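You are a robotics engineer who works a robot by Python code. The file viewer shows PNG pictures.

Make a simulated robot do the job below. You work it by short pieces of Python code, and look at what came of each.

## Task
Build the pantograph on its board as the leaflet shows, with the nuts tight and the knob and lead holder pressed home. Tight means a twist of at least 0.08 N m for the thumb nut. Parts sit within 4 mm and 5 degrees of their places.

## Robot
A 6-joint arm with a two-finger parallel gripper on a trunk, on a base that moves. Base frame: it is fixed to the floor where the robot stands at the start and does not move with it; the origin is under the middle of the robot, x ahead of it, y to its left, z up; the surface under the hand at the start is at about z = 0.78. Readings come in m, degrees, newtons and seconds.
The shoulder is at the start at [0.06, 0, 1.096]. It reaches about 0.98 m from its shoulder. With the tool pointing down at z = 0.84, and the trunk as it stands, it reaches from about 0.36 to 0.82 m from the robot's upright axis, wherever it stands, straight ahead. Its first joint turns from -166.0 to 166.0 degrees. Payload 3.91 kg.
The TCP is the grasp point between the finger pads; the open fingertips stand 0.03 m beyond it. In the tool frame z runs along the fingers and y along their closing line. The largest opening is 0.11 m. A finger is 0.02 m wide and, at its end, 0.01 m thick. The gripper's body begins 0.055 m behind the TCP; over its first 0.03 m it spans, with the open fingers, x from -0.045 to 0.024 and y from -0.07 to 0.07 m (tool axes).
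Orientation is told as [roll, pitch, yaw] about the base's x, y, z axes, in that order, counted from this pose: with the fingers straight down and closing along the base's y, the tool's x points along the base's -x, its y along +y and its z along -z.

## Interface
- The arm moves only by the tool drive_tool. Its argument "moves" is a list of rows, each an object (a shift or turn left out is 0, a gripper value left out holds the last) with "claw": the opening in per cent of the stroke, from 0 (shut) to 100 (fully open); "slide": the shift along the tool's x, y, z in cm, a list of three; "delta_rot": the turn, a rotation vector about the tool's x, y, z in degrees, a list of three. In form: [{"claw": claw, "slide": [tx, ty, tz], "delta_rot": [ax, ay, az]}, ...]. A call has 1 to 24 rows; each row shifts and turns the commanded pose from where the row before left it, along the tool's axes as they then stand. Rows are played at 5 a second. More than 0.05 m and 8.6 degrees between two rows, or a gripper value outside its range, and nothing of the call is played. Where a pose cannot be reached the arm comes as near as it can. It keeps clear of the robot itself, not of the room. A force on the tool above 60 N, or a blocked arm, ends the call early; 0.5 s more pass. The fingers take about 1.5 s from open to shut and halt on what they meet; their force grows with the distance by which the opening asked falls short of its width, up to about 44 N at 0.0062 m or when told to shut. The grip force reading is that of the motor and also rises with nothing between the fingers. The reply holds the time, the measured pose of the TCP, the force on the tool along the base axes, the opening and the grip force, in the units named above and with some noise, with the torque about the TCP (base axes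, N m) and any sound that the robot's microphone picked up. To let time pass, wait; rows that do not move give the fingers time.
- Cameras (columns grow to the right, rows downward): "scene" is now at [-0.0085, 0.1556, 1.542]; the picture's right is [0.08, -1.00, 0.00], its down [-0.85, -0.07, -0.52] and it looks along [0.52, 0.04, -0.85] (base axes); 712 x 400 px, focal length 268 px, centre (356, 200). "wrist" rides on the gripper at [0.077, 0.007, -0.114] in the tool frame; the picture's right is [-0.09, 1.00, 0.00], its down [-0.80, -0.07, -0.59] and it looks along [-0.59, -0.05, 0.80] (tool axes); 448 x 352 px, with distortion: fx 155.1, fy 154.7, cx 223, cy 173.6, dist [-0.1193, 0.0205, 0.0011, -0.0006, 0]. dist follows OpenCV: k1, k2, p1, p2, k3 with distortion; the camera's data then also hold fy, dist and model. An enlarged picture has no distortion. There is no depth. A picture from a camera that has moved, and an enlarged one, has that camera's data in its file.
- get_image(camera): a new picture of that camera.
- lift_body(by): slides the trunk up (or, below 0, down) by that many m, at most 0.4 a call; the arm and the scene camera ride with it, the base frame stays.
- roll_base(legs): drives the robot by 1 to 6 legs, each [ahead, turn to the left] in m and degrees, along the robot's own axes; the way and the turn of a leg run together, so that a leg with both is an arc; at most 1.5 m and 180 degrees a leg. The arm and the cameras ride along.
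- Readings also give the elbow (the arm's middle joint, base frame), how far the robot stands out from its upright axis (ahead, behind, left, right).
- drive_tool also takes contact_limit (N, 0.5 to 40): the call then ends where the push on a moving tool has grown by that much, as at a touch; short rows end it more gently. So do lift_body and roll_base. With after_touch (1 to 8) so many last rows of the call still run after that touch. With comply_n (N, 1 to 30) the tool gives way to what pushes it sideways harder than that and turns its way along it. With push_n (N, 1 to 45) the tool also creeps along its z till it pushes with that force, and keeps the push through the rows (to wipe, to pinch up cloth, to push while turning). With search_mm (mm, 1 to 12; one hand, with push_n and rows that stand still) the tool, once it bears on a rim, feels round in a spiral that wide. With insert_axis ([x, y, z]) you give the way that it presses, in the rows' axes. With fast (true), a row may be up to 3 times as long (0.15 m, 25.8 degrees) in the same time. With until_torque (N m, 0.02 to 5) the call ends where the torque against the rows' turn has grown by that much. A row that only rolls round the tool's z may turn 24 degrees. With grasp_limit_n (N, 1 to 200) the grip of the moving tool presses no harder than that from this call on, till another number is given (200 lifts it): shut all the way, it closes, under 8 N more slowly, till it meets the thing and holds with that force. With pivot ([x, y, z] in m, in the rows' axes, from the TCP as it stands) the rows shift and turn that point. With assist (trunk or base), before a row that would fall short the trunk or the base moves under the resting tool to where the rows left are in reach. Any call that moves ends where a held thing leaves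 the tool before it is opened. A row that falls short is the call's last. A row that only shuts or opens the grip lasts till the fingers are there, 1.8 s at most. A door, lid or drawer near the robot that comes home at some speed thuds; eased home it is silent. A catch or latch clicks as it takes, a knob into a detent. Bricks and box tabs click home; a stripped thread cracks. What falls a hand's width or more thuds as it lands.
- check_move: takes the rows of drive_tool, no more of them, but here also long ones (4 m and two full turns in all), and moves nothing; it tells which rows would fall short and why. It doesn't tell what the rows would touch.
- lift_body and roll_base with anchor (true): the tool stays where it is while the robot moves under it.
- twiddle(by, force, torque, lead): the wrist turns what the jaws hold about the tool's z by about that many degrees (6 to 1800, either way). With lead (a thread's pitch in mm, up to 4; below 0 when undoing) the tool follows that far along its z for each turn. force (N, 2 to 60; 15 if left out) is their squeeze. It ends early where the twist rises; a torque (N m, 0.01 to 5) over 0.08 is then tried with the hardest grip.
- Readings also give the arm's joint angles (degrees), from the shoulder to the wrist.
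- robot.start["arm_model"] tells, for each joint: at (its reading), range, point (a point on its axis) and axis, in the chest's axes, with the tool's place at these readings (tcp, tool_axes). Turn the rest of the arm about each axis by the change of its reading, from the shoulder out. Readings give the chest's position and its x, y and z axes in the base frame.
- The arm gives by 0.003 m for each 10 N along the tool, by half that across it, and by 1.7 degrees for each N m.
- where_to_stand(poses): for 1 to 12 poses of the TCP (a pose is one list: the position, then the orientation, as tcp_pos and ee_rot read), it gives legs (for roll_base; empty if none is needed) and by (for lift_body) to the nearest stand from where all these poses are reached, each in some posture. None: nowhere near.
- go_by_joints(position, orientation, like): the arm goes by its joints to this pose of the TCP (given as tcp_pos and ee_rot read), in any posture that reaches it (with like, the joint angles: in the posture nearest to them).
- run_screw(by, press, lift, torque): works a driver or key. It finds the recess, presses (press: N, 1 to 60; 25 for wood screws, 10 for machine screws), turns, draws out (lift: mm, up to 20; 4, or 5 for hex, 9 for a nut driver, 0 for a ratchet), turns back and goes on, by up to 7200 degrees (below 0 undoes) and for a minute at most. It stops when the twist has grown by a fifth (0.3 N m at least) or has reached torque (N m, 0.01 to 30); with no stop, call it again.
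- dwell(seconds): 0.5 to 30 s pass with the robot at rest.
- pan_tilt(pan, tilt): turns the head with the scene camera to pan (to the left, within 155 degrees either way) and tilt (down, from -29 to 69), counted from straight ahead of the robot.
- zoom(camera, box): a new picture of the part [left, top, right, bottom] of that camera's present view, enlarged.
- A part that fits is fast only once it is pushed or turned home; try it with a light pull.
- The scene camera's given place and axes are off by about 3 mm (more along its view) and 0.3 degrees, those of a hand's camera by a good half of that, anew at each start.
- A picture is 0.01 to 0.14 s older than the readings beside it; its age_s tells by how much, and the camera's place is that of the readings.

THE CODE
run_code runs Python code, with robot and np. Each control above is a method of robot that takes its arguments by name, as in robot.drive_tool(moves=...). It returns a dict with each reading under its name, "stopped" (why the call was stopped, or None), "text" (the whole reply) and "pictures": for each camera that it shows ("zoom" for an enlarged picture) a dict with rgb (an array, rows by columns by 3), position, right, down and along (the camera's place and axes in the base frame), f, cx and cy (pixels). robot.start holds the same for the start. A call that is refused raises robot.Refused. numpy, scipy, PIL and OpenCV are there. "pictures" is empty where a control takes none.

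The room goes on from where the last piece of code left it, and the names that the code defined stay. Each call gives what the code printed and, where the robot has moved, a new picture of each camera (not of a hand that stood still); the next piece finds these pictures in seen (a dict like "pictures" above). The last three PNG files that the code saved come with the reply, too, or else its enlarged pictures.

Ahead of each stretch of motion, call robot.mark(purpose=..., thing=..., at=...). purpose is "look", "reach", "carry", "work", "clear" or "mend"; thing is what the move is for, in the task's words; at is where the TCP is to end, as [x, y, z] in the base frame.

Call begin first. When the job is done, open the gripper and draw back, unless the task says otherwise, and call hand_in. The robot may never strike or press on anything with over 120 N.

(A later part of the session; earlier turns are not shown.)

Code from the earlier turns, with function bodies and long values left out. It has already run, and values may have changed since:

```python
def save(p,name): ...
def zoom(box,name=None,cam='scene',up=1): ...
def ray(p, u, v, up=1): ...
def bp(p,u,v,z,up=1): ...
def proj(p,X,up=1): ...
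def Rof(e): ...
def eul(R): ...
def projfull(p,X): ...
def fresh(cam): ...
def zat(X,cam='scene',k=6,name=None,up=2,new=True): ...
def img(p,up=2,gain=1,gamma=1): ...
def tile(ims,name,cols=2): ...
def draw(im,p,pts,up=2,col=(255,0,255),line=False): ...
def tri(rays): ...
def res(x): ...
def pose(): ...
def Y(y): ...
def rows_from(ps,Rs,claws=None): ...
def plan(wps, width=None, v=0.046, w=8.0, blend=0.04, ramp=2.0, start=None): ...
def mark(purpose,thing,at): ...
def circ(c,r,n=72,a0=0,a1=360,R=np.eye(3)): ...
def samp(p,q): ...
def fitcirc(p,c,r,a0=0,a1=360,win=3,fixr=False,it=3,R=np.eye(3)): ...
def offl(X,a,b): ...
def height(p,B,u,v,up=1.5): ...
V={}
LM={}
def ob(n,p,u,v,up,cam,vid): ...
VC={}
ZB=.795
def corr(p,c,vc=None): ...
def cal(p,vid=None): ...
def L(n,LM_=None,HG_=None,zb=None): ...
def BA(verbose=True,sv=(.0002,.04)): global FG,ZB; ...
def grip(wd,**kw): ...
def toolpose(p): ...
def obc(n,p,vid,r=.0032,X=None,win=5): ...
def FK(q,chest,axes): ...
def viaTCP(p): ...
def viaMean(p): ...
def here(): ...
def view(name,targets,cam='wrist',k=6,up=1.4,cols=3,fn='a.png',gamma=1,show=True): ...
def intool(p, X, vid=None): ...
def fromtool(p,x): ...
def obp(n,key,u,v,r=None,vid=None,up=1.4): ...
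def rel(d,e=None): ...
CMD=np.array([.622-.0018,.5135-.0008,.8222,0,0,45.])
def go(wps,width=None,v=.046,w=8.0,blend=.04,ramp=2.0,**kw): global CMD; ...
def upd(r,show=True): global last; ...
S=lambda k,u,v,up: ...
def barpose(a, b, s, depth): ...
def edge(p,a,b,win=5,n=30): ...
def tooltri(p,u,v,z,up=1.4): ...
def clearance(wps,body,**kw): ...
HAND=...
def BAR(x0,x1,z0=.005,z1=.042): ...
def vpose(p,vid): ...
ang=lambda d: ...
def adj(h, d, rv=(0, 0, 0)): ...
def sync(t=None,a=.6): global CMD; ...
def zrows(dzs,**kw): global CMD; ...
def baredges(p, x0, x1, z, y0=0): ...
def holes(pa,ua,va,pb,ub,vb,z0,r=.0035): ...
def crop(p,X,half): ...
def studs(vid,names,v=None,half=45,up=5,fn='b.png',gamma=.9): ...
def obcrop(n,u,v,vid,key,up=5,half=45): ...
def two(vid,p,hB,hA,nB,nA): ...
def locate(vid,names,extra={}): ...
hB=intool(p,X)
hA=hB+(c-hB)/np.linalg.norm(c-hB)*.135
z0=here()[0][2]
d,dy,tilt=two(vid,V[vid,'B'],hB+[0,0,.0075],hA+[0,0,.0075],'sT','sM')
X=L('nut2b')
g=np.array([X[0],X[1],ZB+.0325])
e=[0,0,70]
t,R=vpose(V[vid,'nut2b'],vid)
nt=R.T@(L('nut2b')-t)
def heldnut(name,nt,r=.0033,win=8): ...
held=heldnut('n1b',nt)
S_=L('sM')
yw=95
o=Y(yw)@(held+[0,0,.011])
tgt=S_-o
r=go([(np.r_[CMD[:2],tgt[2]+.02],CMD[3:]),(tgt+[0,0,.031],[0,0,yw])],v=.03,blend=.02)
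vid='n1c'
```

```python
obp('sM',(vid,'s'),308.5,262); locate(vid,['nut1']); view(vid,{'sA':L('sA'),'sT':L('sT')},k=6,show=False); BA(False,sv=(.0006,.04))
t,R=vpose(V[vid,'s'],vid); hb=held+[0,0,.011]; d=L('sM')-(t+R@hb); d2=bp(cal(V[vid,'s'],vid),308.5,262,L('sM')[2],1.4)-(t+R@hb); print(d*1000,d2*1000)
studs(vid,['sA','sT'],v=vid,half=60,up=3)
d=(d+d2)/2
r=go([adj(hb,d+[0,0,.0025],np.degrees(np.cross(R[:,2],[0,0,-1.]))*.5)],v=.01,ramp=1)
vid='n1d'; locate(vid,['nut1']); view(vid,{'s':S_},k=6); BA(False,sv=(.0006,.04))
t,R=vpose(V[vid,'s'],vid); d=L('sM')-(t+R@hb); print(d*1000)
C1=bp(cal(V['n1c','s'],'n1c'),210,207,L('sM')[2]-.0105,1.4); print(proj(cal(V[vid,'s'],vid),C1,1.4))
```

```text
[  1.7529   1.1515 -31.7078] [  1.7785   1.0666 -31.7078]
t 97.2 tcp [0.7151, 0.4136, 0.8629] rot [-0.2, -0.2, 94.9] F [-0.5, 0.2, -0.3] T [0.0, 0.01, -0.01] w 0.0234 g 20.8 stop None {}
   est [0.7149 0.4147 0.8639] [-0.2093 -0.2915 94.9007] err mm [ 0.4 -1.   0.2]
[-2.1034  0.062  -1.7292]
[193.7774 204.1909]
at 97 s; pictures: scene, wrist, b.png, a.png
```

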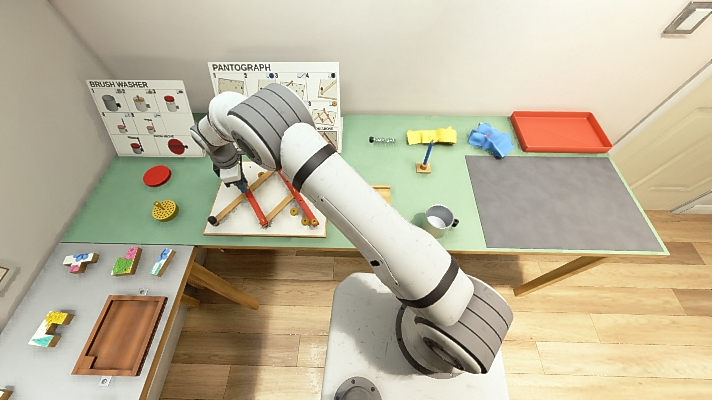

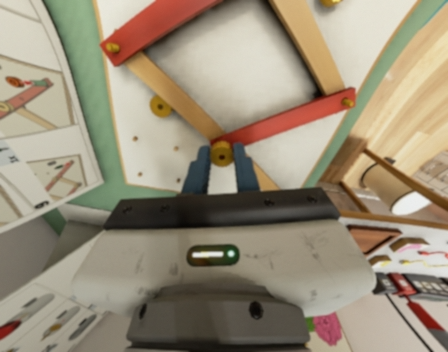

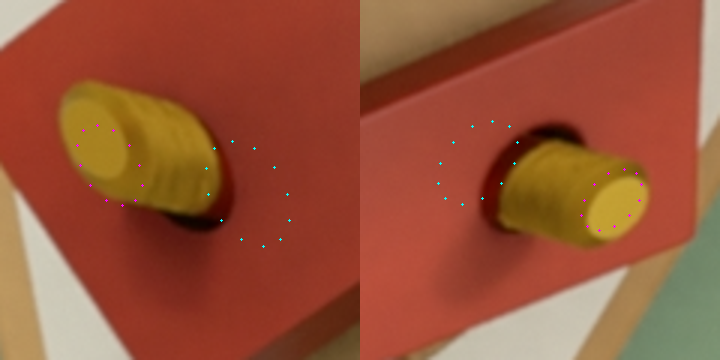

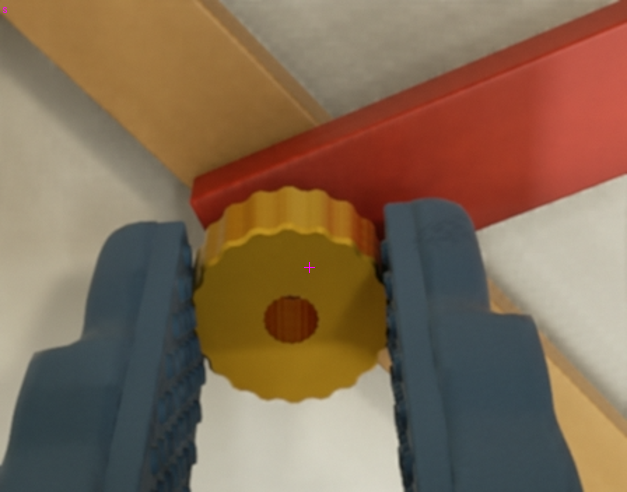

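```python
r=go([rel([-.0015,0,-.0003])],v=.003,ramp=0)
def nutoff(vid,names,stud,hb,show=False):
    locate(vid,names); view(vid,{'s':L(stud)},k=6,show=show,up=1.2); BA(False,sv=(.0006,.04))
    t,R=vpose(V[vid,'s'],vid); d=L(stud)-(t+R@hb); print('offset',d*1000); return d
d=nutoff('n1e',['nut1'],'sM',hb)+[.0002,0,0]
if np.linalg.norm(d[:2])<.0009:
    r=go([rel([d[0]*.5,d[1]*.5,-.001]),rel([d[0]*.5,d[1]*.5,-.008])],v=.0015,blend=.0002,ramp=0,contact_limit=3)
    d=nutoff('n1f',['nut1'],'sM',hb,True)
```

```text
t 97.8 tcp [0.7119, 0.4132, 0.8641] rot [-0.2, -0.2, 94.9] F [-0.2, 0.3, 0.0] T [0.02, 0.02, 0.0] w 0.0234 g 21.7 stop None {}
   est [0.7129 0.4142 0.8638] [-0.2681 -0.2128 94.8878] err mm [-0.2 -1.5  0.4]
offset [ 0.1506 -0.1313 -1.8597]
t 99.3 tcp [0.7128, 0.4144, 0.856] rot [-0.1, -0.1, 94.9] F [0.3, -0.7, -1.3] T [-0.03, -0.01, -0.01] w 0.0234 g 21.5 stop None {}
   est [0.7143 0.415  0.8554] [-0.1885 -0.1829 94.869 ] err mm [ 1.1 -0.6  0.1]
offset [-1.022  -0.7108  6.598 ]
at 99 s; pictures: scene, wrist, a.png
```

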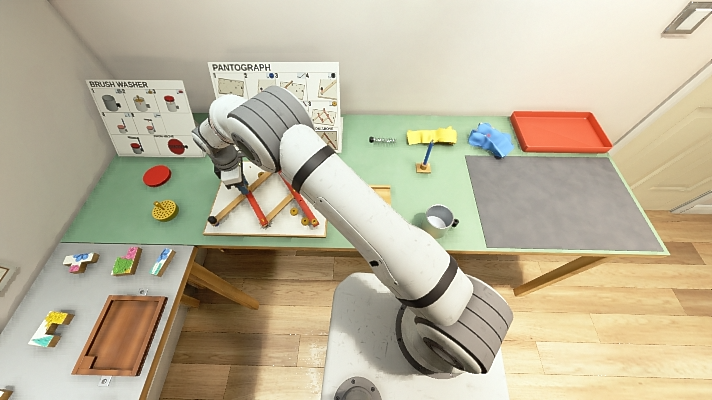

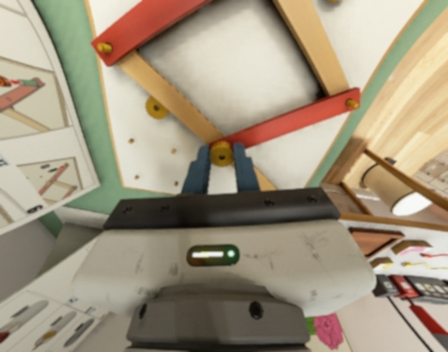

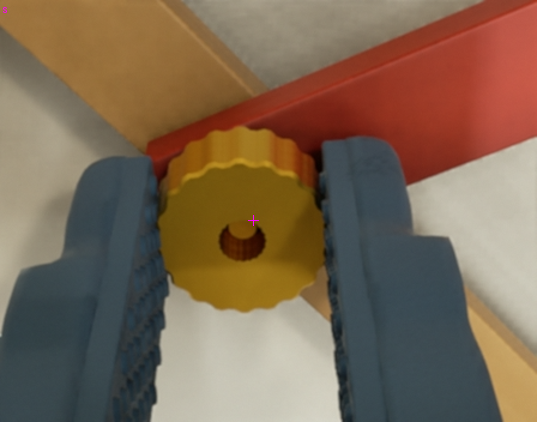

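```python
r=go([rel([-.0004,-.0004,-.001]),rel([-.0004,-.0004,-.006])],v=.0015,blend=.0002,ramp=0,contact_limit=3)
d=nutoff('n1g',['nut1'],'sM',hb,True); print(r['text'])
view('n1gs',{'sM':L('sM')},cam='scene',k=12,up=1,fn='b.png')
```

```text
t 100.5 tcp [0.7123, 0.4145, 0.8556] rot [-0.2, -0.1, 94.9] F [-0.5, -0.6, 1.6] T [-0.03, -0.02, -0.02] w 0.0234 g 22.0 stop stopped in row 3: the force on the tool changed by as much as was asked; the commanded pose now lies on the row's line, as far along as the tool got {}
   est [0.7127 0.4148 0.8556] [-0.1401 -0.1009 94.8223] err mm [-0.1 -0.4  6.2]
offset [-0.1807 -0.6893  6.0791]
time_s: 100.5
tcp_pos: [0.7123, 0.4145, 0.8556]
ee_rot: [-0.2, -0.1, 94.9]
contact_force: [-0.5, -0.6, 1.6]
ft_torque: [-0.03, -0.02, -0.02]
width: 0.0234
grasp_force: 22.0
joint angles: [-55.7, 59.1, 0.0, 70.8, 0.0, 49.9, -54.2]
elbow: [0.4778, 0.212, 1.268]
joints allow a turn about the tool's z of: [220.0, -110.0]
trunk travel left (down, up): [-0.521, 0.089]
robot x, y, heading: [0.1471, -0.008, -14.7]
stands out: [0.499, 0.26, 0.613, 0.263]
chest position: [0.1466, -0.009, 1.0961]
chest axes: [[0.9662, -0.2578, -0.0001], [0.2578, 0.9662, 0.0], [0.0001, 0.0, 1.0]]
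head pan, tilt: [4.7, 58.7]
stopped in row 3: the force on the tool changed by as much as was asked; the commanded pose now lies on the row's line, as far along as the tool got
at 100 s; pictures: scene, wrist, a.png, b.png
```

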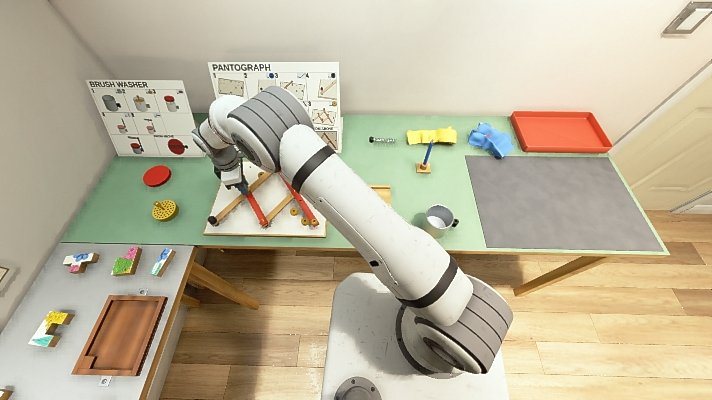

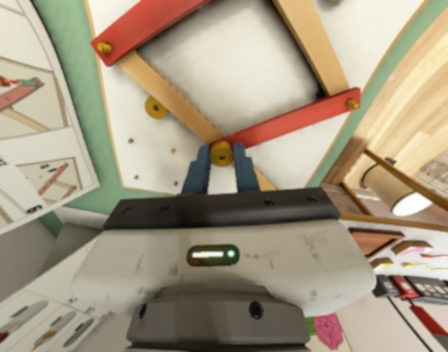

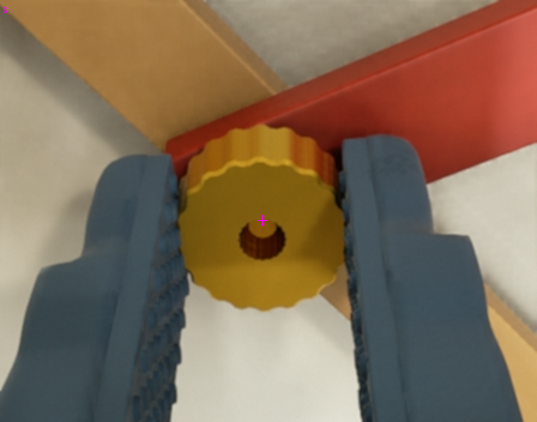

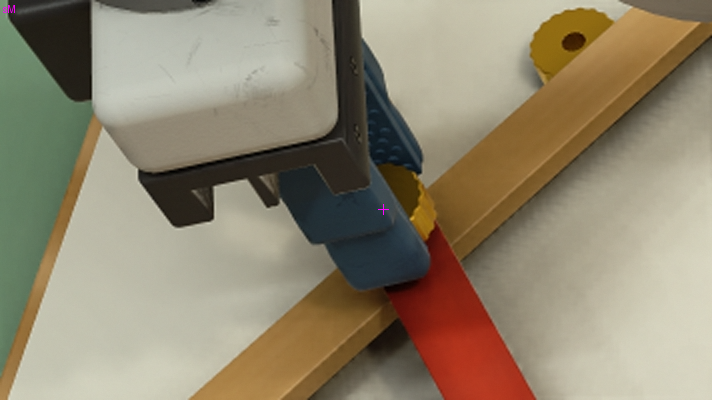

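```python
mark('work','thumb nut',here()[0]-[0,0,.004])
r=upd(robot.twiddle(by=540,force=15,torque=.13,lead=1.0))
def nutz(vid,names,stud,show=True):
    # height of the nut's top over the stud's top, from the bore's circle (on the stud's axis)
    locate(vid,names); view(vid,{'s':L(stud)},k=6,show=show,up=1.2); BA(False,sv=(.0006,.04))
    q=cal(V[vid,'s'],vid); t,R=vpose(V[vid,'s'],vid) if vid in VC else toolpose(V[vid,'s'])
    X,rr,e_=fitcirc(q,t+R@[0,0,.021],.0033,win=10,it=5); P_,er=tri([ray(q,*proj(q,X)),(L(stud),np.array([0,0,1.]))])
    print('nut top over stud top %.1f mm'%((P_[2]-L(stud)[2])*1000),er,'d %.2f e %.2f'%(rr*2000,e_),'in tool',R.T@(P_-t)*1000)
nutz('n1h',['nut1'],'sM')
```

```text
t 120.2 tcp [0.7126, 0.4145, 0.8531] rot [0.1, -0.4, -85.1] F [-0.3, 0.3, 0.3] T [0.01, 0.0, 0.03] w 0.0373 g 0.1 stop None {'mean force': [-0.34, -0.08, 0.21], 'fingers rolled': 540.0, 'strokes': 4}
nut top over stud top 2.7 mm [0.19, 0.19] d 6.54 e 0.04 in tool [ 0.4962  0.1473 20.5398]
at 120 s; pictures: scene, wrist, a.png
```

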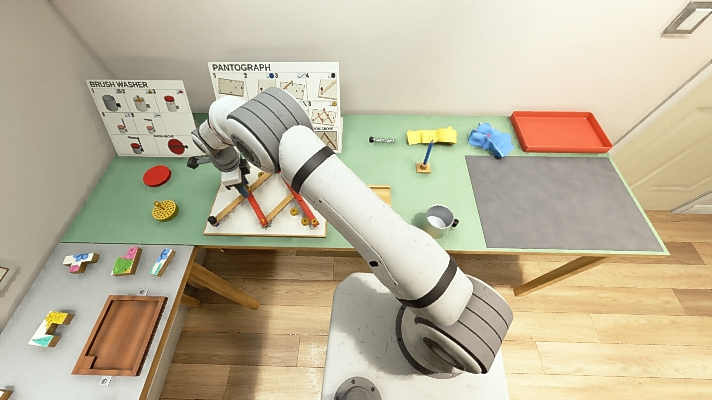

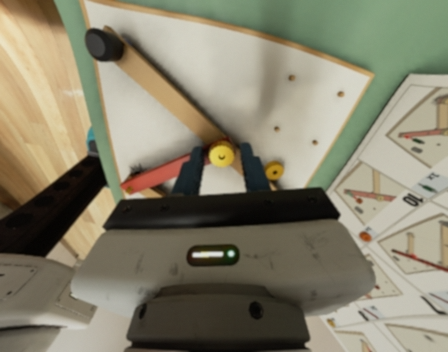

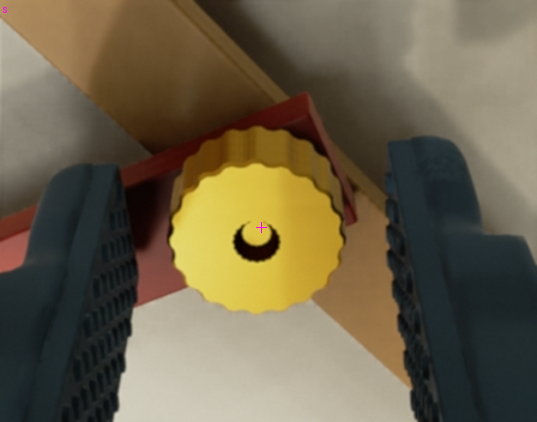

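```python
r=upd(robot.twiddle(by=1440,force=15,torque=.13,lead=1.0)); print(r['text'][-400:])
nutz('n1i',['nut1'],'sM')
```

```text
t 151.2 tcp [0.7126, 0.4151, 0.8503] rot [-0.4, -0.5, -25.8] F [-0.4, 0.7, 0.6] T [-0.04, -0.02, -0.01] w 0.0367 g 0.1 stop the twist at the wrist rose to the torque asked for {'mean force': [0.09, -0.26, 0.24], 'fingers rolled': 540.0, 'strokes': 5}
.2135, 1.2637]
trunk travel left (down, up): [-0.521, 0.089]
robot x, y, heading: [0.1471, -0.008, -14.7]
stands out: [0.493, 0.26, 0.616, 0.263]
chest position: [0.1467, -0.0089, 1.0961]
chest axes: [[0.9662, -0.2578, -0.0001], [0.2578, 0.9662, -0.0001], [0.0002, 0.0001, 1.0]]
head pan, tilt: [4.7, 58.7]
fingers rolled: 540.0
strokes: 5
stopped: the twist at the wrist rose to the torque asked for
bad nut1 [0.7821 0.3718 0.8031] 0.00406885479938605 0.44780350104211974
nut top over stud top 0.7 mm [0.1, 0.1] d 6.70 e 0.03 in tool [ 0.6416 -0.235  19.7534]
at 151 s; pictures: scene, wrist, a.png
```

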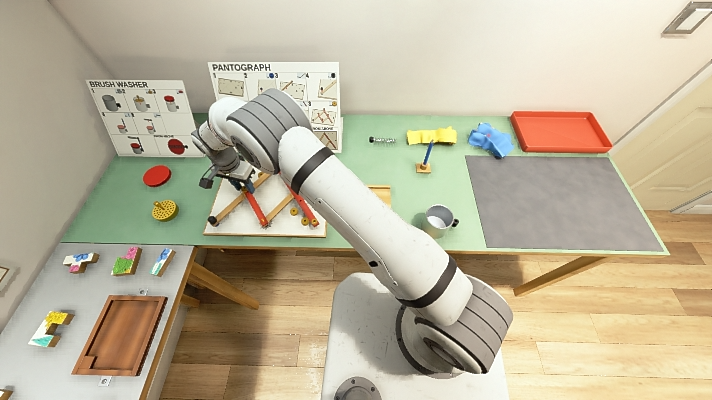

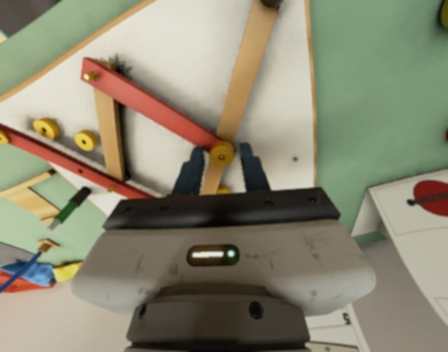

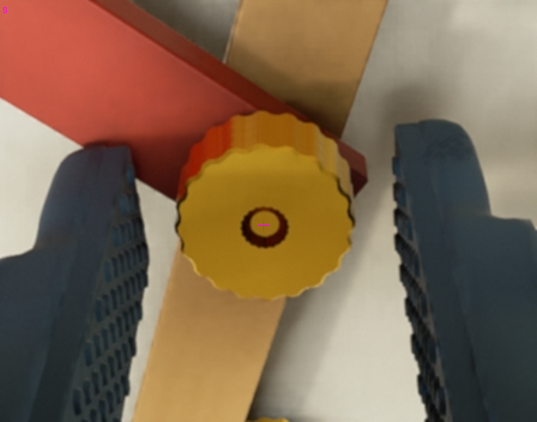

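```python
def resync():
    global CMD
    t,R=here(); e=eul(R); CMD=np.r_[t,e[0]*.7,e[1]*.7,e[2]]
resync()
X=L('nut1'); yw=43.3; g=np.array([X[0],X[1],ZB+.033])+Y(yw)@[-.0015,0,0]; e=[0,0,yw]
mark('reach','thumb nut',g)
r=go([(CMD[:3]+[0,0,.03],CMD[3:]+[0,0,3]),([g[0],g[1],.882],[0,0,yw-1]),(g+[0,0,.022],e)],width=.036,v=.03,blend=.014)
def aim(vid,n,r=.0033,show=True,others=[]):
    view(vid,{n:L(n)},k=5,show=show); q=cal(V[vid,n]); X,rr,e_=fitcirc(q,L(n),r,win=9,it=5); h=intool(V[vid,n],X)
    print(n,'in tool',h*1000,'d %.2f e %.2f'%(rr*2000,e_),'moved',(X-L(n))*1000); return h,e_<.1 and abs(rr-r)<.0003
h,ok=aim('n2a','nut1')
```

```text
t 154.0 tcp [0.7835, 0.3731, 0.8473] rot [-0.1, 0.1, 43.4] F [-0.6, 0.4, -0.3] T [-0.01, 0.0, 0.0] w 0.0367 g 0.0 stop None {}
   est [0.7841 0.3733 0.8481] [-0.0324  0.0172 43.3056] err mm [ 0.5 -0.3  1. ]
nut1 in tool [ 1.508   0.4024 45.0084] d 6.63 e 0.03 moved [0.1834 0.0045 0.    ]
at 154 s; pictures: scene, wrist, a.png
```

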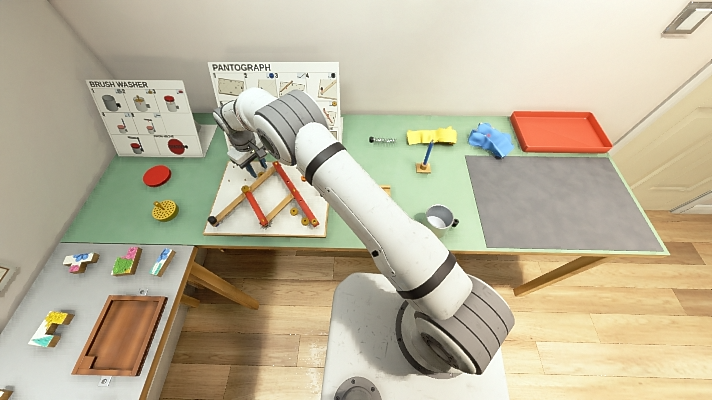

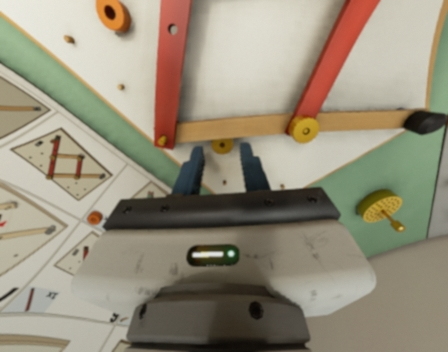

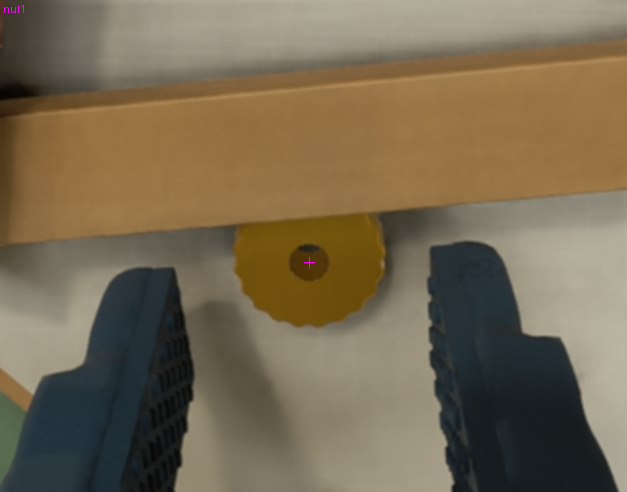

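```python
p=V['n2a','nut1']; ed=tooltri(p,310,216.5,h[2]-.0085); print('bar edge',ed*1000); assert ed[0]>.0122
R=toolpose(p)[1]
r=go([rel(R@(h-[.0015,0,.0215]))],v=.005,ramp=1,contact_limit=4); assert not r['stopped']
h,ok=aim('n2b','nut1',show=False); assert ok and abs(h[0])<.004
r=grip(.020); held=heldnut('n2c',h); assert .021<r['width']<.026
sync(); S_=L('sA'); yw=80; hb=held+[0,0,.011]; tgt=S_-Y(yw)@hb; out=-R[:,0]*.007
C0=CMD.copy(); CMD=np.r_[tgt-[0,0,.01],0,0,200]; print(clearance([(CMD[:3],[0,0,-140])],HAND)); CMD=C0
mark('carry','thumb nut',tgt-[0,0,.0065])
r=go([rel(out+[0,0,.0005]),(np.r_[(CMD[:3]+out)[:2],tgt[2]+.02],CMD[3:]),(tgt+[0,0,.033],[0,0,yw])],v=.02,blend=.012,ramp=3)
vid='n2d'; locate(vid,['orange']); view(vid,{'s':S_,'sB':L('sB')},k=6)
```

```text
bar edge [13.409   1.6722 36.5084]
t 155.7 tcp [0.783, 0.3759, 0.8231] rot [-0.1, 0.1, 43.4] F [0.4, 0.2, -0.4] T [0.01, 0.0, -0.01] w 0.0367 g 0.0 stop None {}
   est [0.7837 0.3747 0.8232] [-0.1981  0.1105 43.2532] err mm [ 0.4  0.8 -0.4]
nut1 in tool [ 2.3378 -0.977  20.1637] d 6.62 e 0.03 moved [ 0.2027 -0.2792  0.    ]
t 156.8 tcp [0.7825, 0.3762, 0.8236] rot [-0.1, 0.1, 43.4] F [0.0, 0.2, 0.6] T [-0.02, 0.0, -0.02] w 0.0235 g 25.0 stop None {'mean force': [-0.02, -0.28, 0.15]}
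held [ 2.5899  0.1331 20.1637] d 6.71 e 0.03
(45, {'rod': 0.413, 'holder': 0.123, 'leaflet': 0.05})
t 159.4 tcp [0.8059, 0.3167, 0.8953] rot [-0.1, 0.0, 80.3] F [-0.1, 0.0, 0.1] T [-0.03, -0.01, 0.01] w 0.0235 g 25.1 stop None {}
   est [0.8065 0.3173 0.8947] [-0.0439  0.0967 80.184 ] err mm [ 0.5 -2.   0.4]
at 159 s; pictures: scene, wrist, a.png
```

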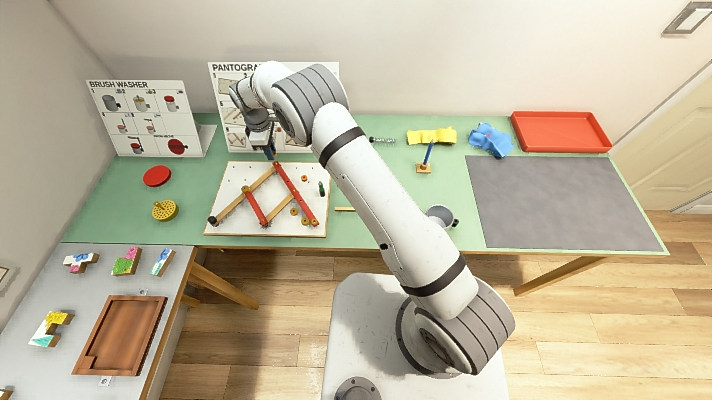

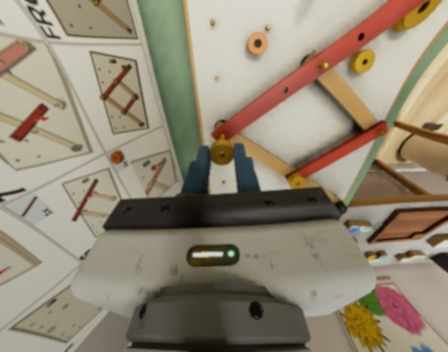

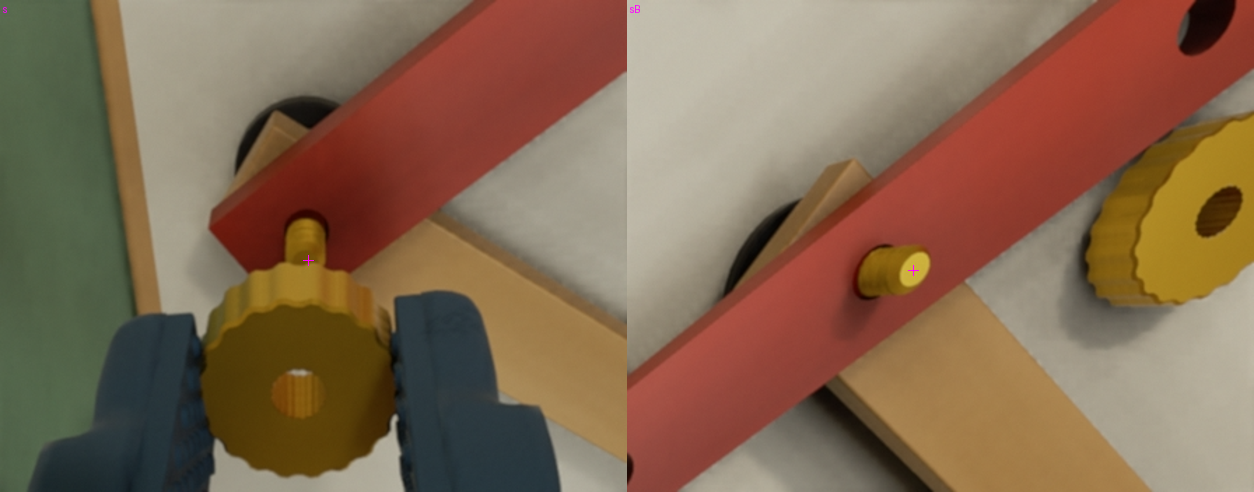

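```python
obp('nut3b',(vid,'sB'),1219,211,.0033); LM['sA2']=list(LM['sA']); obp('sA2',(vid,'s'),305.5,261); BA(False,sv=(.0006,.04))
print((L('sA2')-L('sA'))*1000)
held=heldnut('n2e',held); hb=held+[0,0,.011]
t,R=vpose(V[vid,'s'],vid); d=L('sA2')-(t+R@hb); print(d*1000)
r=go([adj(hb,d*[.7,.7,1]+[0,0,.003])],v=.01,ramp=1)
d=nutoff('n2f',['orange','nut3b'],'sA2',hb,True)
```

```text
nut3b [0.6175 0.2701 0.8031] d 6.60 e 0.03
[0.3568 0.021  0.    ]
held [ 2.7046  0.1493 20.1638] d 6.63 e 0.05
[ -0.0615   2.1363 -33.1104]
t 160.7 tcp [0.8059, 0.3193, 0.8648] rot [0.0, 0.1, 80.2] F [0.6, 0.5, -0.9] T [0.01, -0.01, 0.04] w 0.0235 g 25.2 stop None {}
   est [0.8066 0.3195 0.8646] [-0.0208  0.1487 80.2642] err mm [ 0.6 -1.4  0.4]
offset [ 0.583   0.3447 -3.3593]
at 161 s; pictures: scene, wrist, a.png
```

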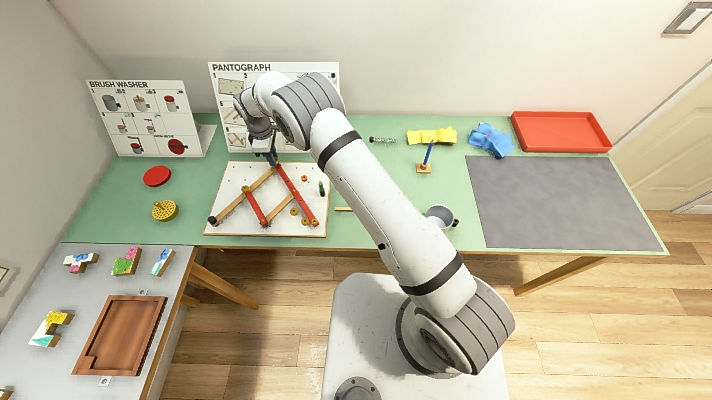

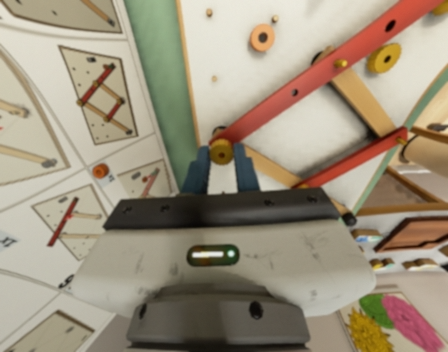

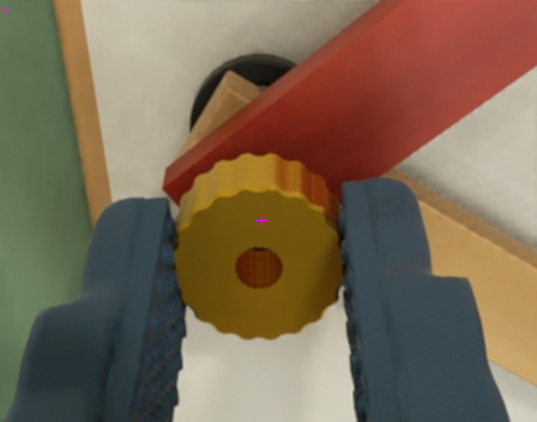

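```python
r=go([rel([d[0]*.6,d[1]*.6,-.0015]),rel([d[0]*.6,d[1]*.6,d[2]-.010])],v=.002,blend=.0002,ramp=0,contact_limit=3)
d=nutoff('n2g',['orange','nut3b'],'sA2',hb,True)
```

```text
t 162.6 tcp [0.8055, 0.32, 0.8556] rot [0.0, 0.1, 80.2] F [0.1, 0.1, 0.5] T [0.0, 0.03, 0.01] w 0.0235 g 25.9 stop stopped in row 7: the force on the tool changed by as much as was asked; the commanded pose now lies on the row's line, as far along as the tool got {}
   est [0.8067 0.3201 0.8553] [-0.0896  0.1534 80.2931] err mm [ 0.3 -1.   4.5]
offset [-0.2037 -0.2816  5.7814]
at 163 s; pictures: scene, wrist, a.png
```

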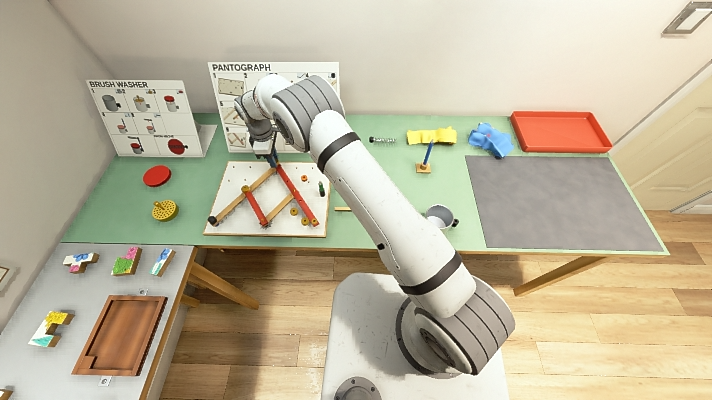

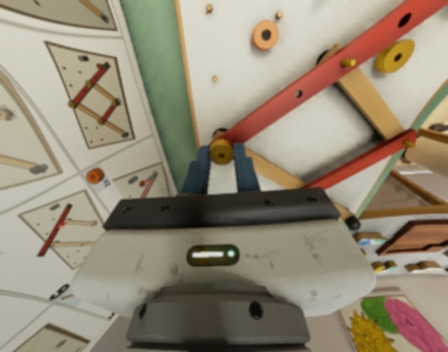

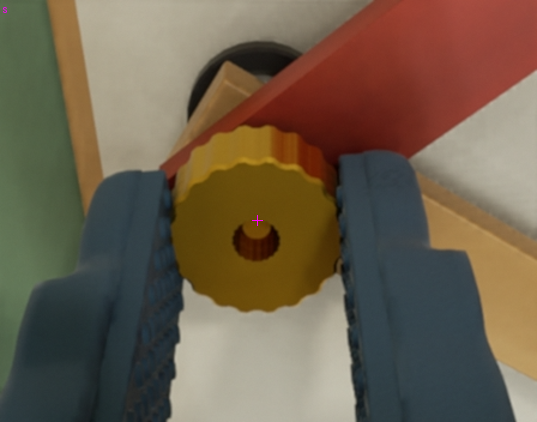

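```python
t,R=here(); sh=R@[held[0]*.85,0,0]+[0,0,.002]
mark('work','thumb nut',t+sh-[0,0,.004])
grip(.031); r=go([rel(sh)],v=.004,ramp=0)
nutz('n2h',['orange','nut3b'],'sA2')
```

```text
t 163.4 tcp [0.8058, 0.3198, 0.8551] rot [0.0, 0.1, 80.2] F [0.0, 1.1, -0.1] T [-0.02, -0.02, -0.01] w 0.0315 g 0.0 stop None {'mean force': [-0.12, -0.15, 0.07]}
t 164.0 tcp [0.8065, 0.3183, 0.8573] rot [0.0, 0.1, 80.3] F [-0.7, 0.6, 0.8] T [0.01, 0.02, 0.0] w 0.0315 g 0.0 stop None {}
   est [0.8069 0.3189 0.8574] [-0.0147  0.1267 80.2389] err mm [1.  0.1 0.7]
nut top over stud top 7.3 mm [0.17, 0.17] d 4.09 e 0.14 in tool [ 1.8992  0.5142 19.6131]
at 164 s; pictures: scene, wrist, a.png
```

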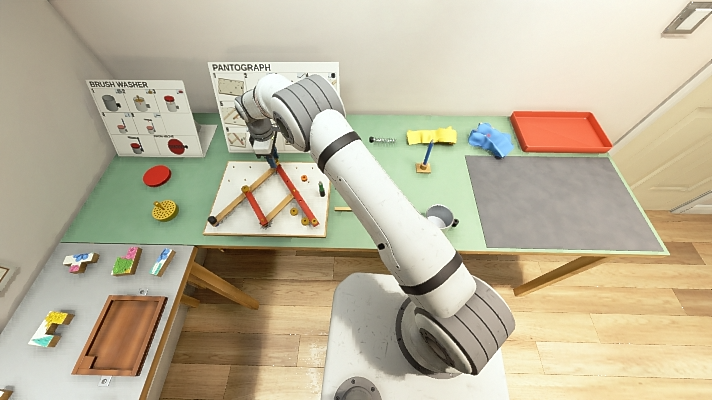

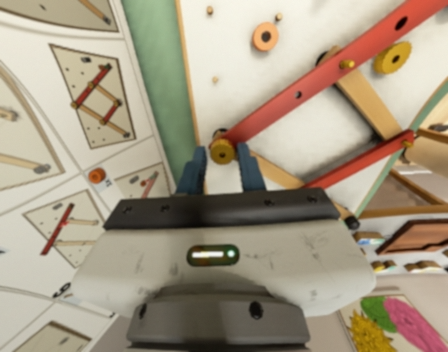

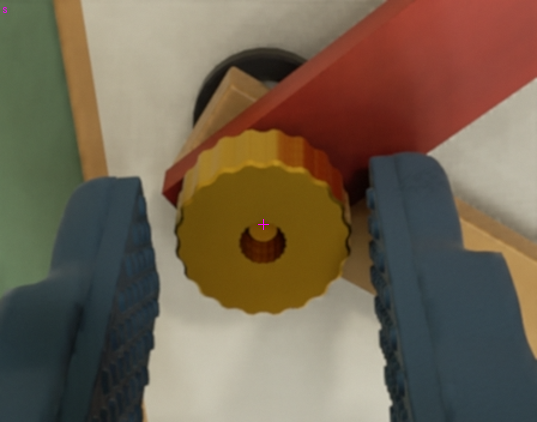

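```python
r=go([rel(R@[.0016,.0004,0])],v=.004,ramp=0)
d=nutoff('n2i',['orange','nut3b'],'sA2',np.array([0,0,.027]))
assert np.linalg.norm(d[:2])<.0012
r=upd(robot.twiddle(by=1800,force=15,torque=.13,lead=1.0))
t,R=here(); view('n2j',{'s':L('sA2')},k=6,up=1.2)
view('n2js',{'A':L('A')+[-.06,0,.02],'T':L('T')+[.05,0,.02]},cam='scene',k=7,up=1.2,fn='b.png',cols=2)
```

```text
t 164.5 tcp [0.8048, 0.3169, 0.857] rot [0.0, 0.0, 80.2] F [-1.1, -0.1, 0.1] T [0.01, -0.01, -0.02] w 0.0315 g 0.1 stop None {}
   est [0.8051 0.3167 0.8569] [-0.0344  0.1491 80.1839] err mm [-0.2 -0.6  0.1]
offset [0.1324 0.4323 0.3429]
t 212.8 tcp [0.8061, 0.3172, 0.8538] rot [-1.0, 0.1, -66.4] F [-0.6, -0.1, -0.2] T [-0.02, 0.0, 0.03] w 0.0376 g 0.0 stop the twist at the wrist rose to the torque asked for {'mean force': [-0.3, -0.12, 0.38], 'fingers rolled': 1077.0, 'strokes': 8}
at 213 s; pictures: scene, wrist, a.png, b.png
```

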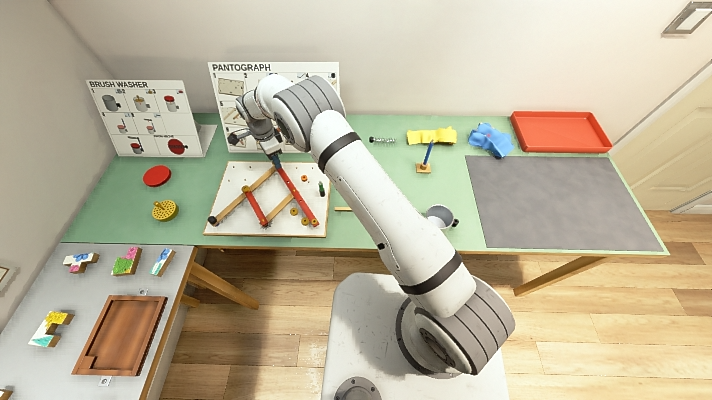

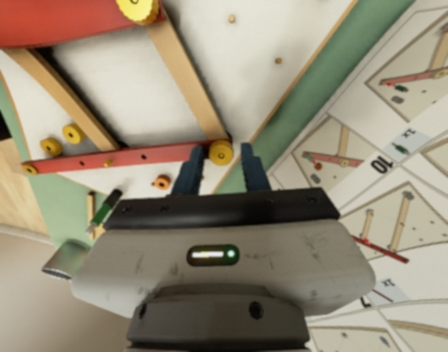

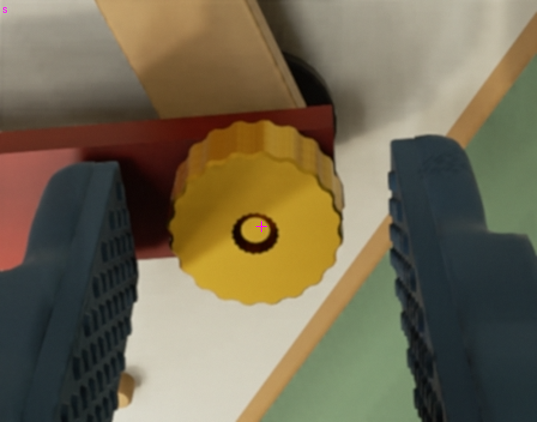

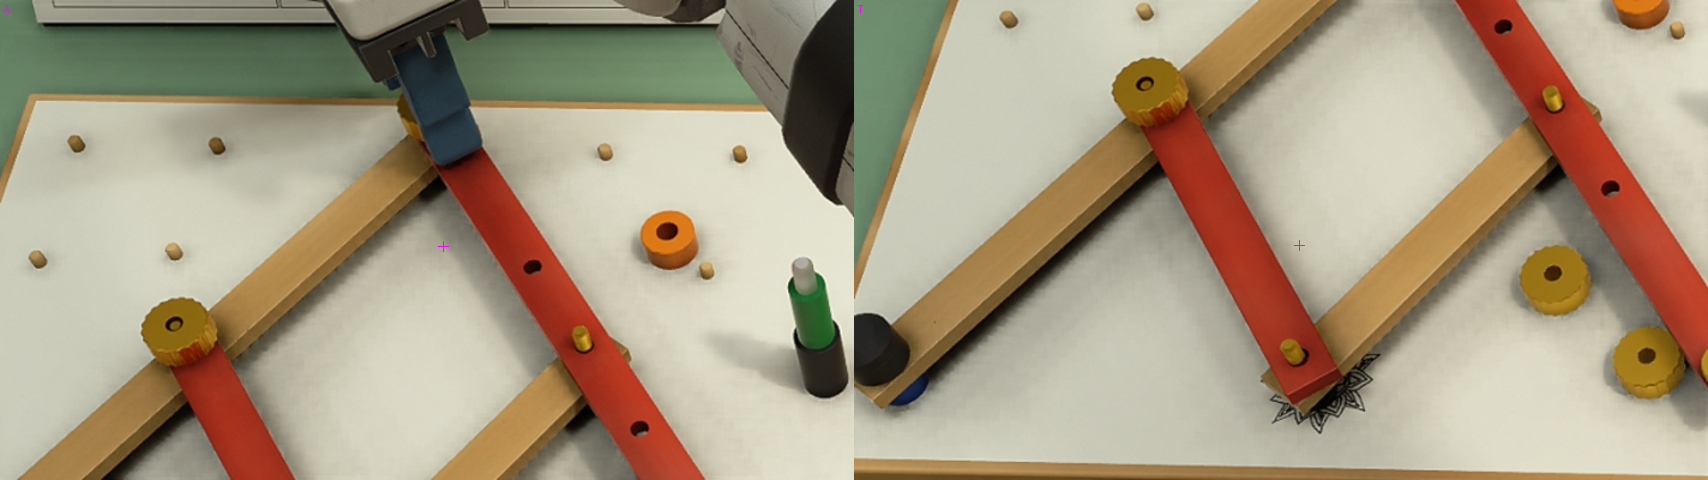

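```python
resync()
X=L('nut4'); yw=-66.3; g=np.array([X[0],X[1],ZB+.033])+Y(yw)@[.004,0,0]; e=[0,0,yw]
wps=[(CMD[:3]+[0,0,.04],CMD[3:]),([g[0],g[1],.895],e),(g+[0,0,.032],e)]
c=clearance(wps+[(g,e)],HAND); print(c); assert min(c[1].values())>.012
mark('reach','thumb nut',g)
r=go(wps,width=.034,v=.04,blend=.018)
h,ok=aim('n3a','nut4')
```

```text
(10, {'rod': 0.403, 'holder': 0.057, 'leaflet': 0.052})
t 215.2 tcp [0.575, 0.2437, 0.8591] rot [-0.3, 0.0, -66.4] F [0.1, 0.5, 0.4] T [-0.02, 0.0, 0.01] w 0.0335 g 0.0 stop None {}
   est [0.5746 0.2425 0.8593] [ -0.3637   0.0665 -66.375 ] err mm [-0.5  0.9  2.2]
nut4 in tool [-4.3321  0.3009 56.207 ] d 6.48 e 0.02 moved [-0.406   0.6655  0.    ]
at 215 s; pictures: scene, wrist, a.png
```

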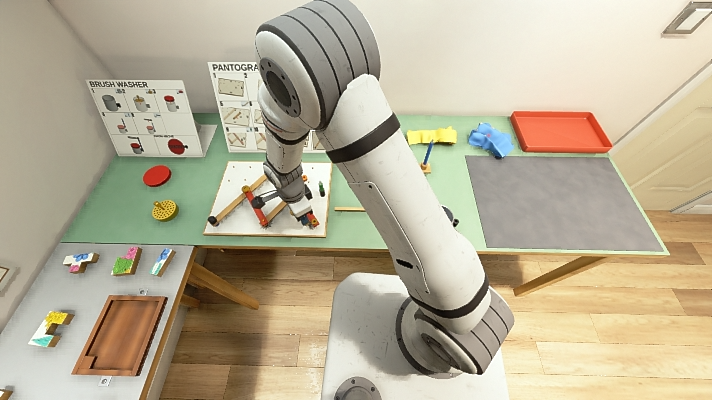

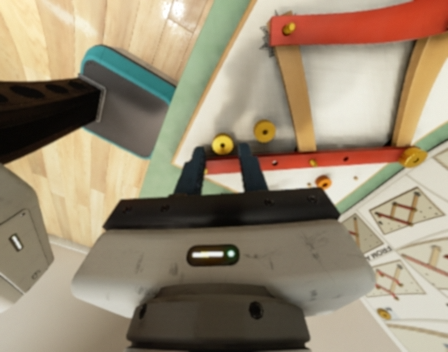

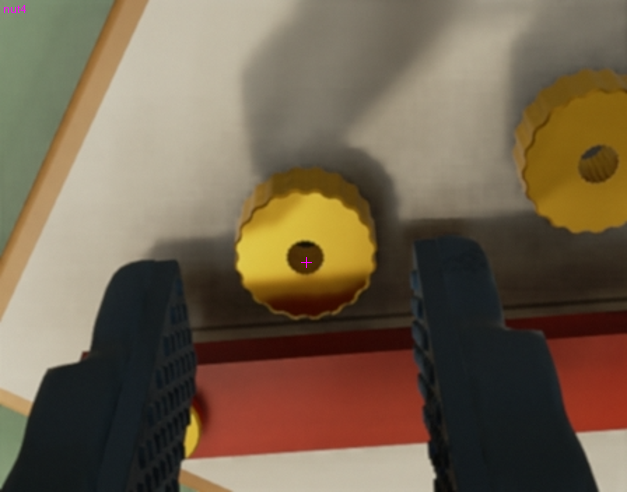

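```python
p=V['n3a','nut4']; ed=tooltri(p,305,357.5,h[2]-.016); print('bar edge',ed*1000); assert ed[0]<-.012
R=toolpose(p)[1]; Xw=R@h; dd=Xw-R@[-.0038,0,.0215]; print(dd*1000)
r=go([rel(dd*[.5,.5,1])],v=.005,ramp=1,contact_limit=4); assert not r['stopped']
h,ok=aim('n3b','nut4',show=False); assert ok and abs(h[0])<.0065
r=grip(.020); held=heldnut('n3c',h); assert .021<r['width']<.026
sync(); S_=L('sT'); yw=60; hb=held+[0,0,.011]; tgt=S_-Y(yw)@hb; out=R[:,0]*.009
mark('carry','thumb nut',tgt-[0,0,.0065])
r=go([rel(out+[0,0,.003]),(np.r_[(CMD[:3]+out)[:2],tgt[2]+.02],CMD[3:]),(tgt+[0,0,.033],[0,0,yw])],v=.02,w=8.3,blend=.004,ramp=3)
vid='n3d'; locate(vid,['orange','nut3b']); view(vid,{'s':S_,'E':L('E')+[0,0,.03]},k=6)
```

```text
bar edge [-15.1204  -0.6817  40.207 ]
[  0.2709  -0.4184 -34.7088]
t 217.3 tcp [0.5751, 0.2424, 0.823] rot [-0.3, 0.1, -66.4] F [1.3, -0.2, 0.7] T [0.01, 0.0, 0.0] w 0.0335 g 0.1 stop None {}
   est [0.5742 0.2417 0.8234] [ -0.4648   0.0151 -66.4533] err mm [-1.   0.3  0.9]
nut4 in tool [-3.7798  0.6934 20.2491] d 6.56 e 0.03 moved [-0.4947  0.4951  0.    ]
t 218.2 tcp [0.5752, 0.2426, 0.8227] rot [-0.3, 0.1, -66.4] F [0.1, 0.6, 0.1] T [-0.03, 0.01, -0.01] w 0.0236 g 25.7 stop None {'mean force': [-0.15, -0.07, 0.48]}
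held [-4.0393  0.1283 20.2479] d 6.62 e 0.03
t 223.1 tcp [0.586, 0.3566, 0.894] rot [0.2, -0.3, 60.2] F [0.9, 0.2, 0.3] T [0.02, 0.03, 0.01] w 0.0236 g 25.5 stop None {}
   est [0.5869 0.3561 0.8942] [ 0.1033 -0.2616 60.2156] err mm [-0.4 -0.3 -0.2]
at 223 s; pictures: scene, wrist, a.png
```

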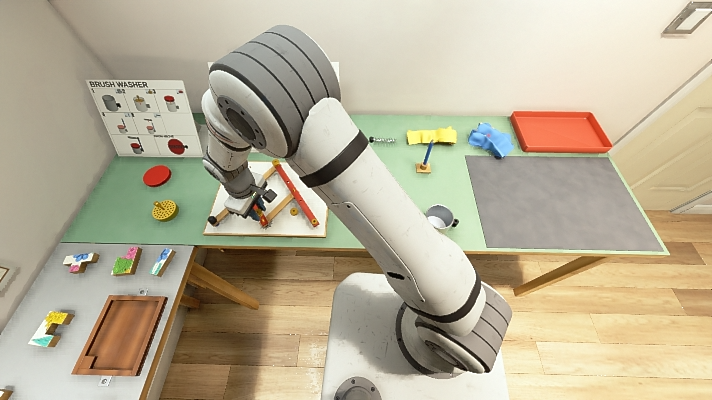

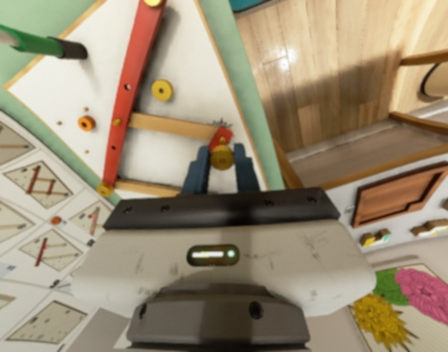

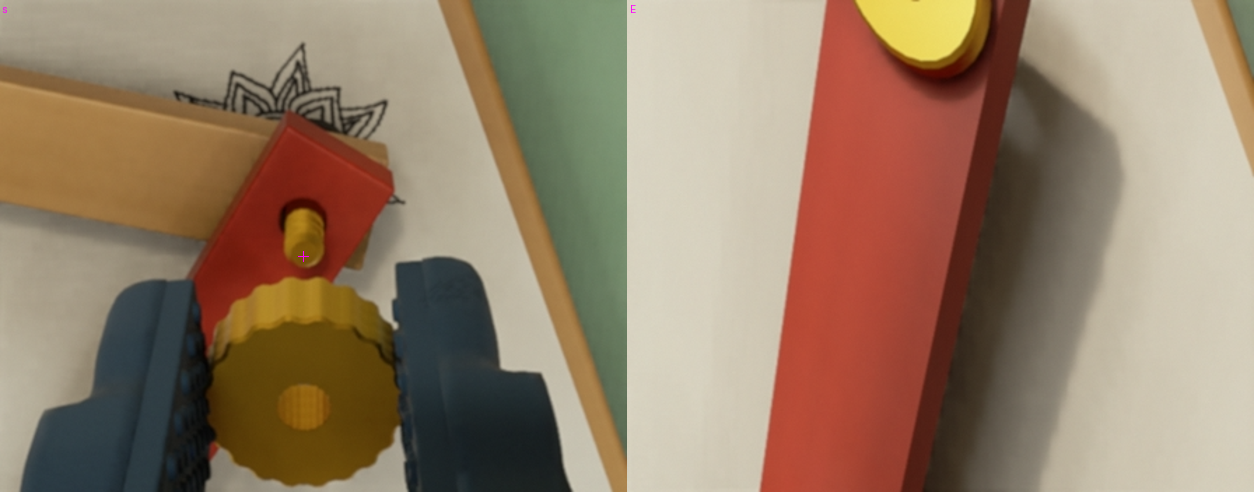

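```python
def seat(vid,new,old,u,v,names,tag):
    global held,hb,d
    LM[new]=list(LM[old]); obp(new,(vid,'s'),u,v); BA(False,sv=(.0006,.04)); print('stud moved',(L(new)-L(old))*1000)
    held=heldnut(tag+'e',held); hb=held+[0,0,.011]
    t,R=vpose(V[vid,'s'],vid); d=L(new)-(t+R@hb); print(d*1000)
    r=go([adj(hb,d*[.7,.7,1]+[0,0,.003])],v=.01,ramp=1)
    d=nutoff(tag+'f',names,new,hb)
    if np.linalg.norm(d[:2])>.0012:
        r=go([rel([d[0]*.75,d[1]*.75,-.0008])],v=.003,ramp=0); d=nutoff(tag+'f2',names,new,hb)
    assert np.linalg.norm(d[:2])<.0013
    r=go([rel([d[0]*.6,d[1]*.6,-.001]),rel([d[0]*.6,d[1]*.6,d[2]-.010])],v=.002,blend=.0002,ramp=0,contact_limit=3)
    d=nutoff(tag+'g',names,new,hb,True)
seat('n3d','sT2','sT',304.5,254,['orange','nut3b'],'n3')
```

```text
stud moved [0.5481 0.4361 0.    ]
held [-3.9921  0.0644 20.2478] d 6.68 e 0.04
[  0.066   -0.0322 -33.1105]
t 224.5 tcp [0.5867, 0.3552, 0.8646] rot [0.2, -0.3, 60.2] F [0.2, 0.3, 0.6] T [0.03, -0.02, -0.02] w 0.0236 g 25.5 stop None {}
   est [0.5876 0.3567 0.8648] [ 0.112  -0.272  60.1396] err mm [0.3 0.3 0.5]
offset [-0.4166 -0.3579 -3.5366]
t 226.3 tcp [0.587, 0.3566, 0.8546] rot [0.1, -0.3, 60.2] F [-0.3, -0.1, 1.1] T [-0.04, -0.02, 0.0] w 0.0236 g 25.8 stop stopped in row 7: the force on the tool changed by as much as was asked; the commanded pose now lies on the row's line, as far along as the tool got {}
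   est [0.588  0.3567 0.8547] [-0.0198 -0.2698 60.1379] err mm [1.  0.6 3.9]
offset [-0.4217 -0.3929  6.7083]
at 226 s; pictures: scene, wrist, a.png
```

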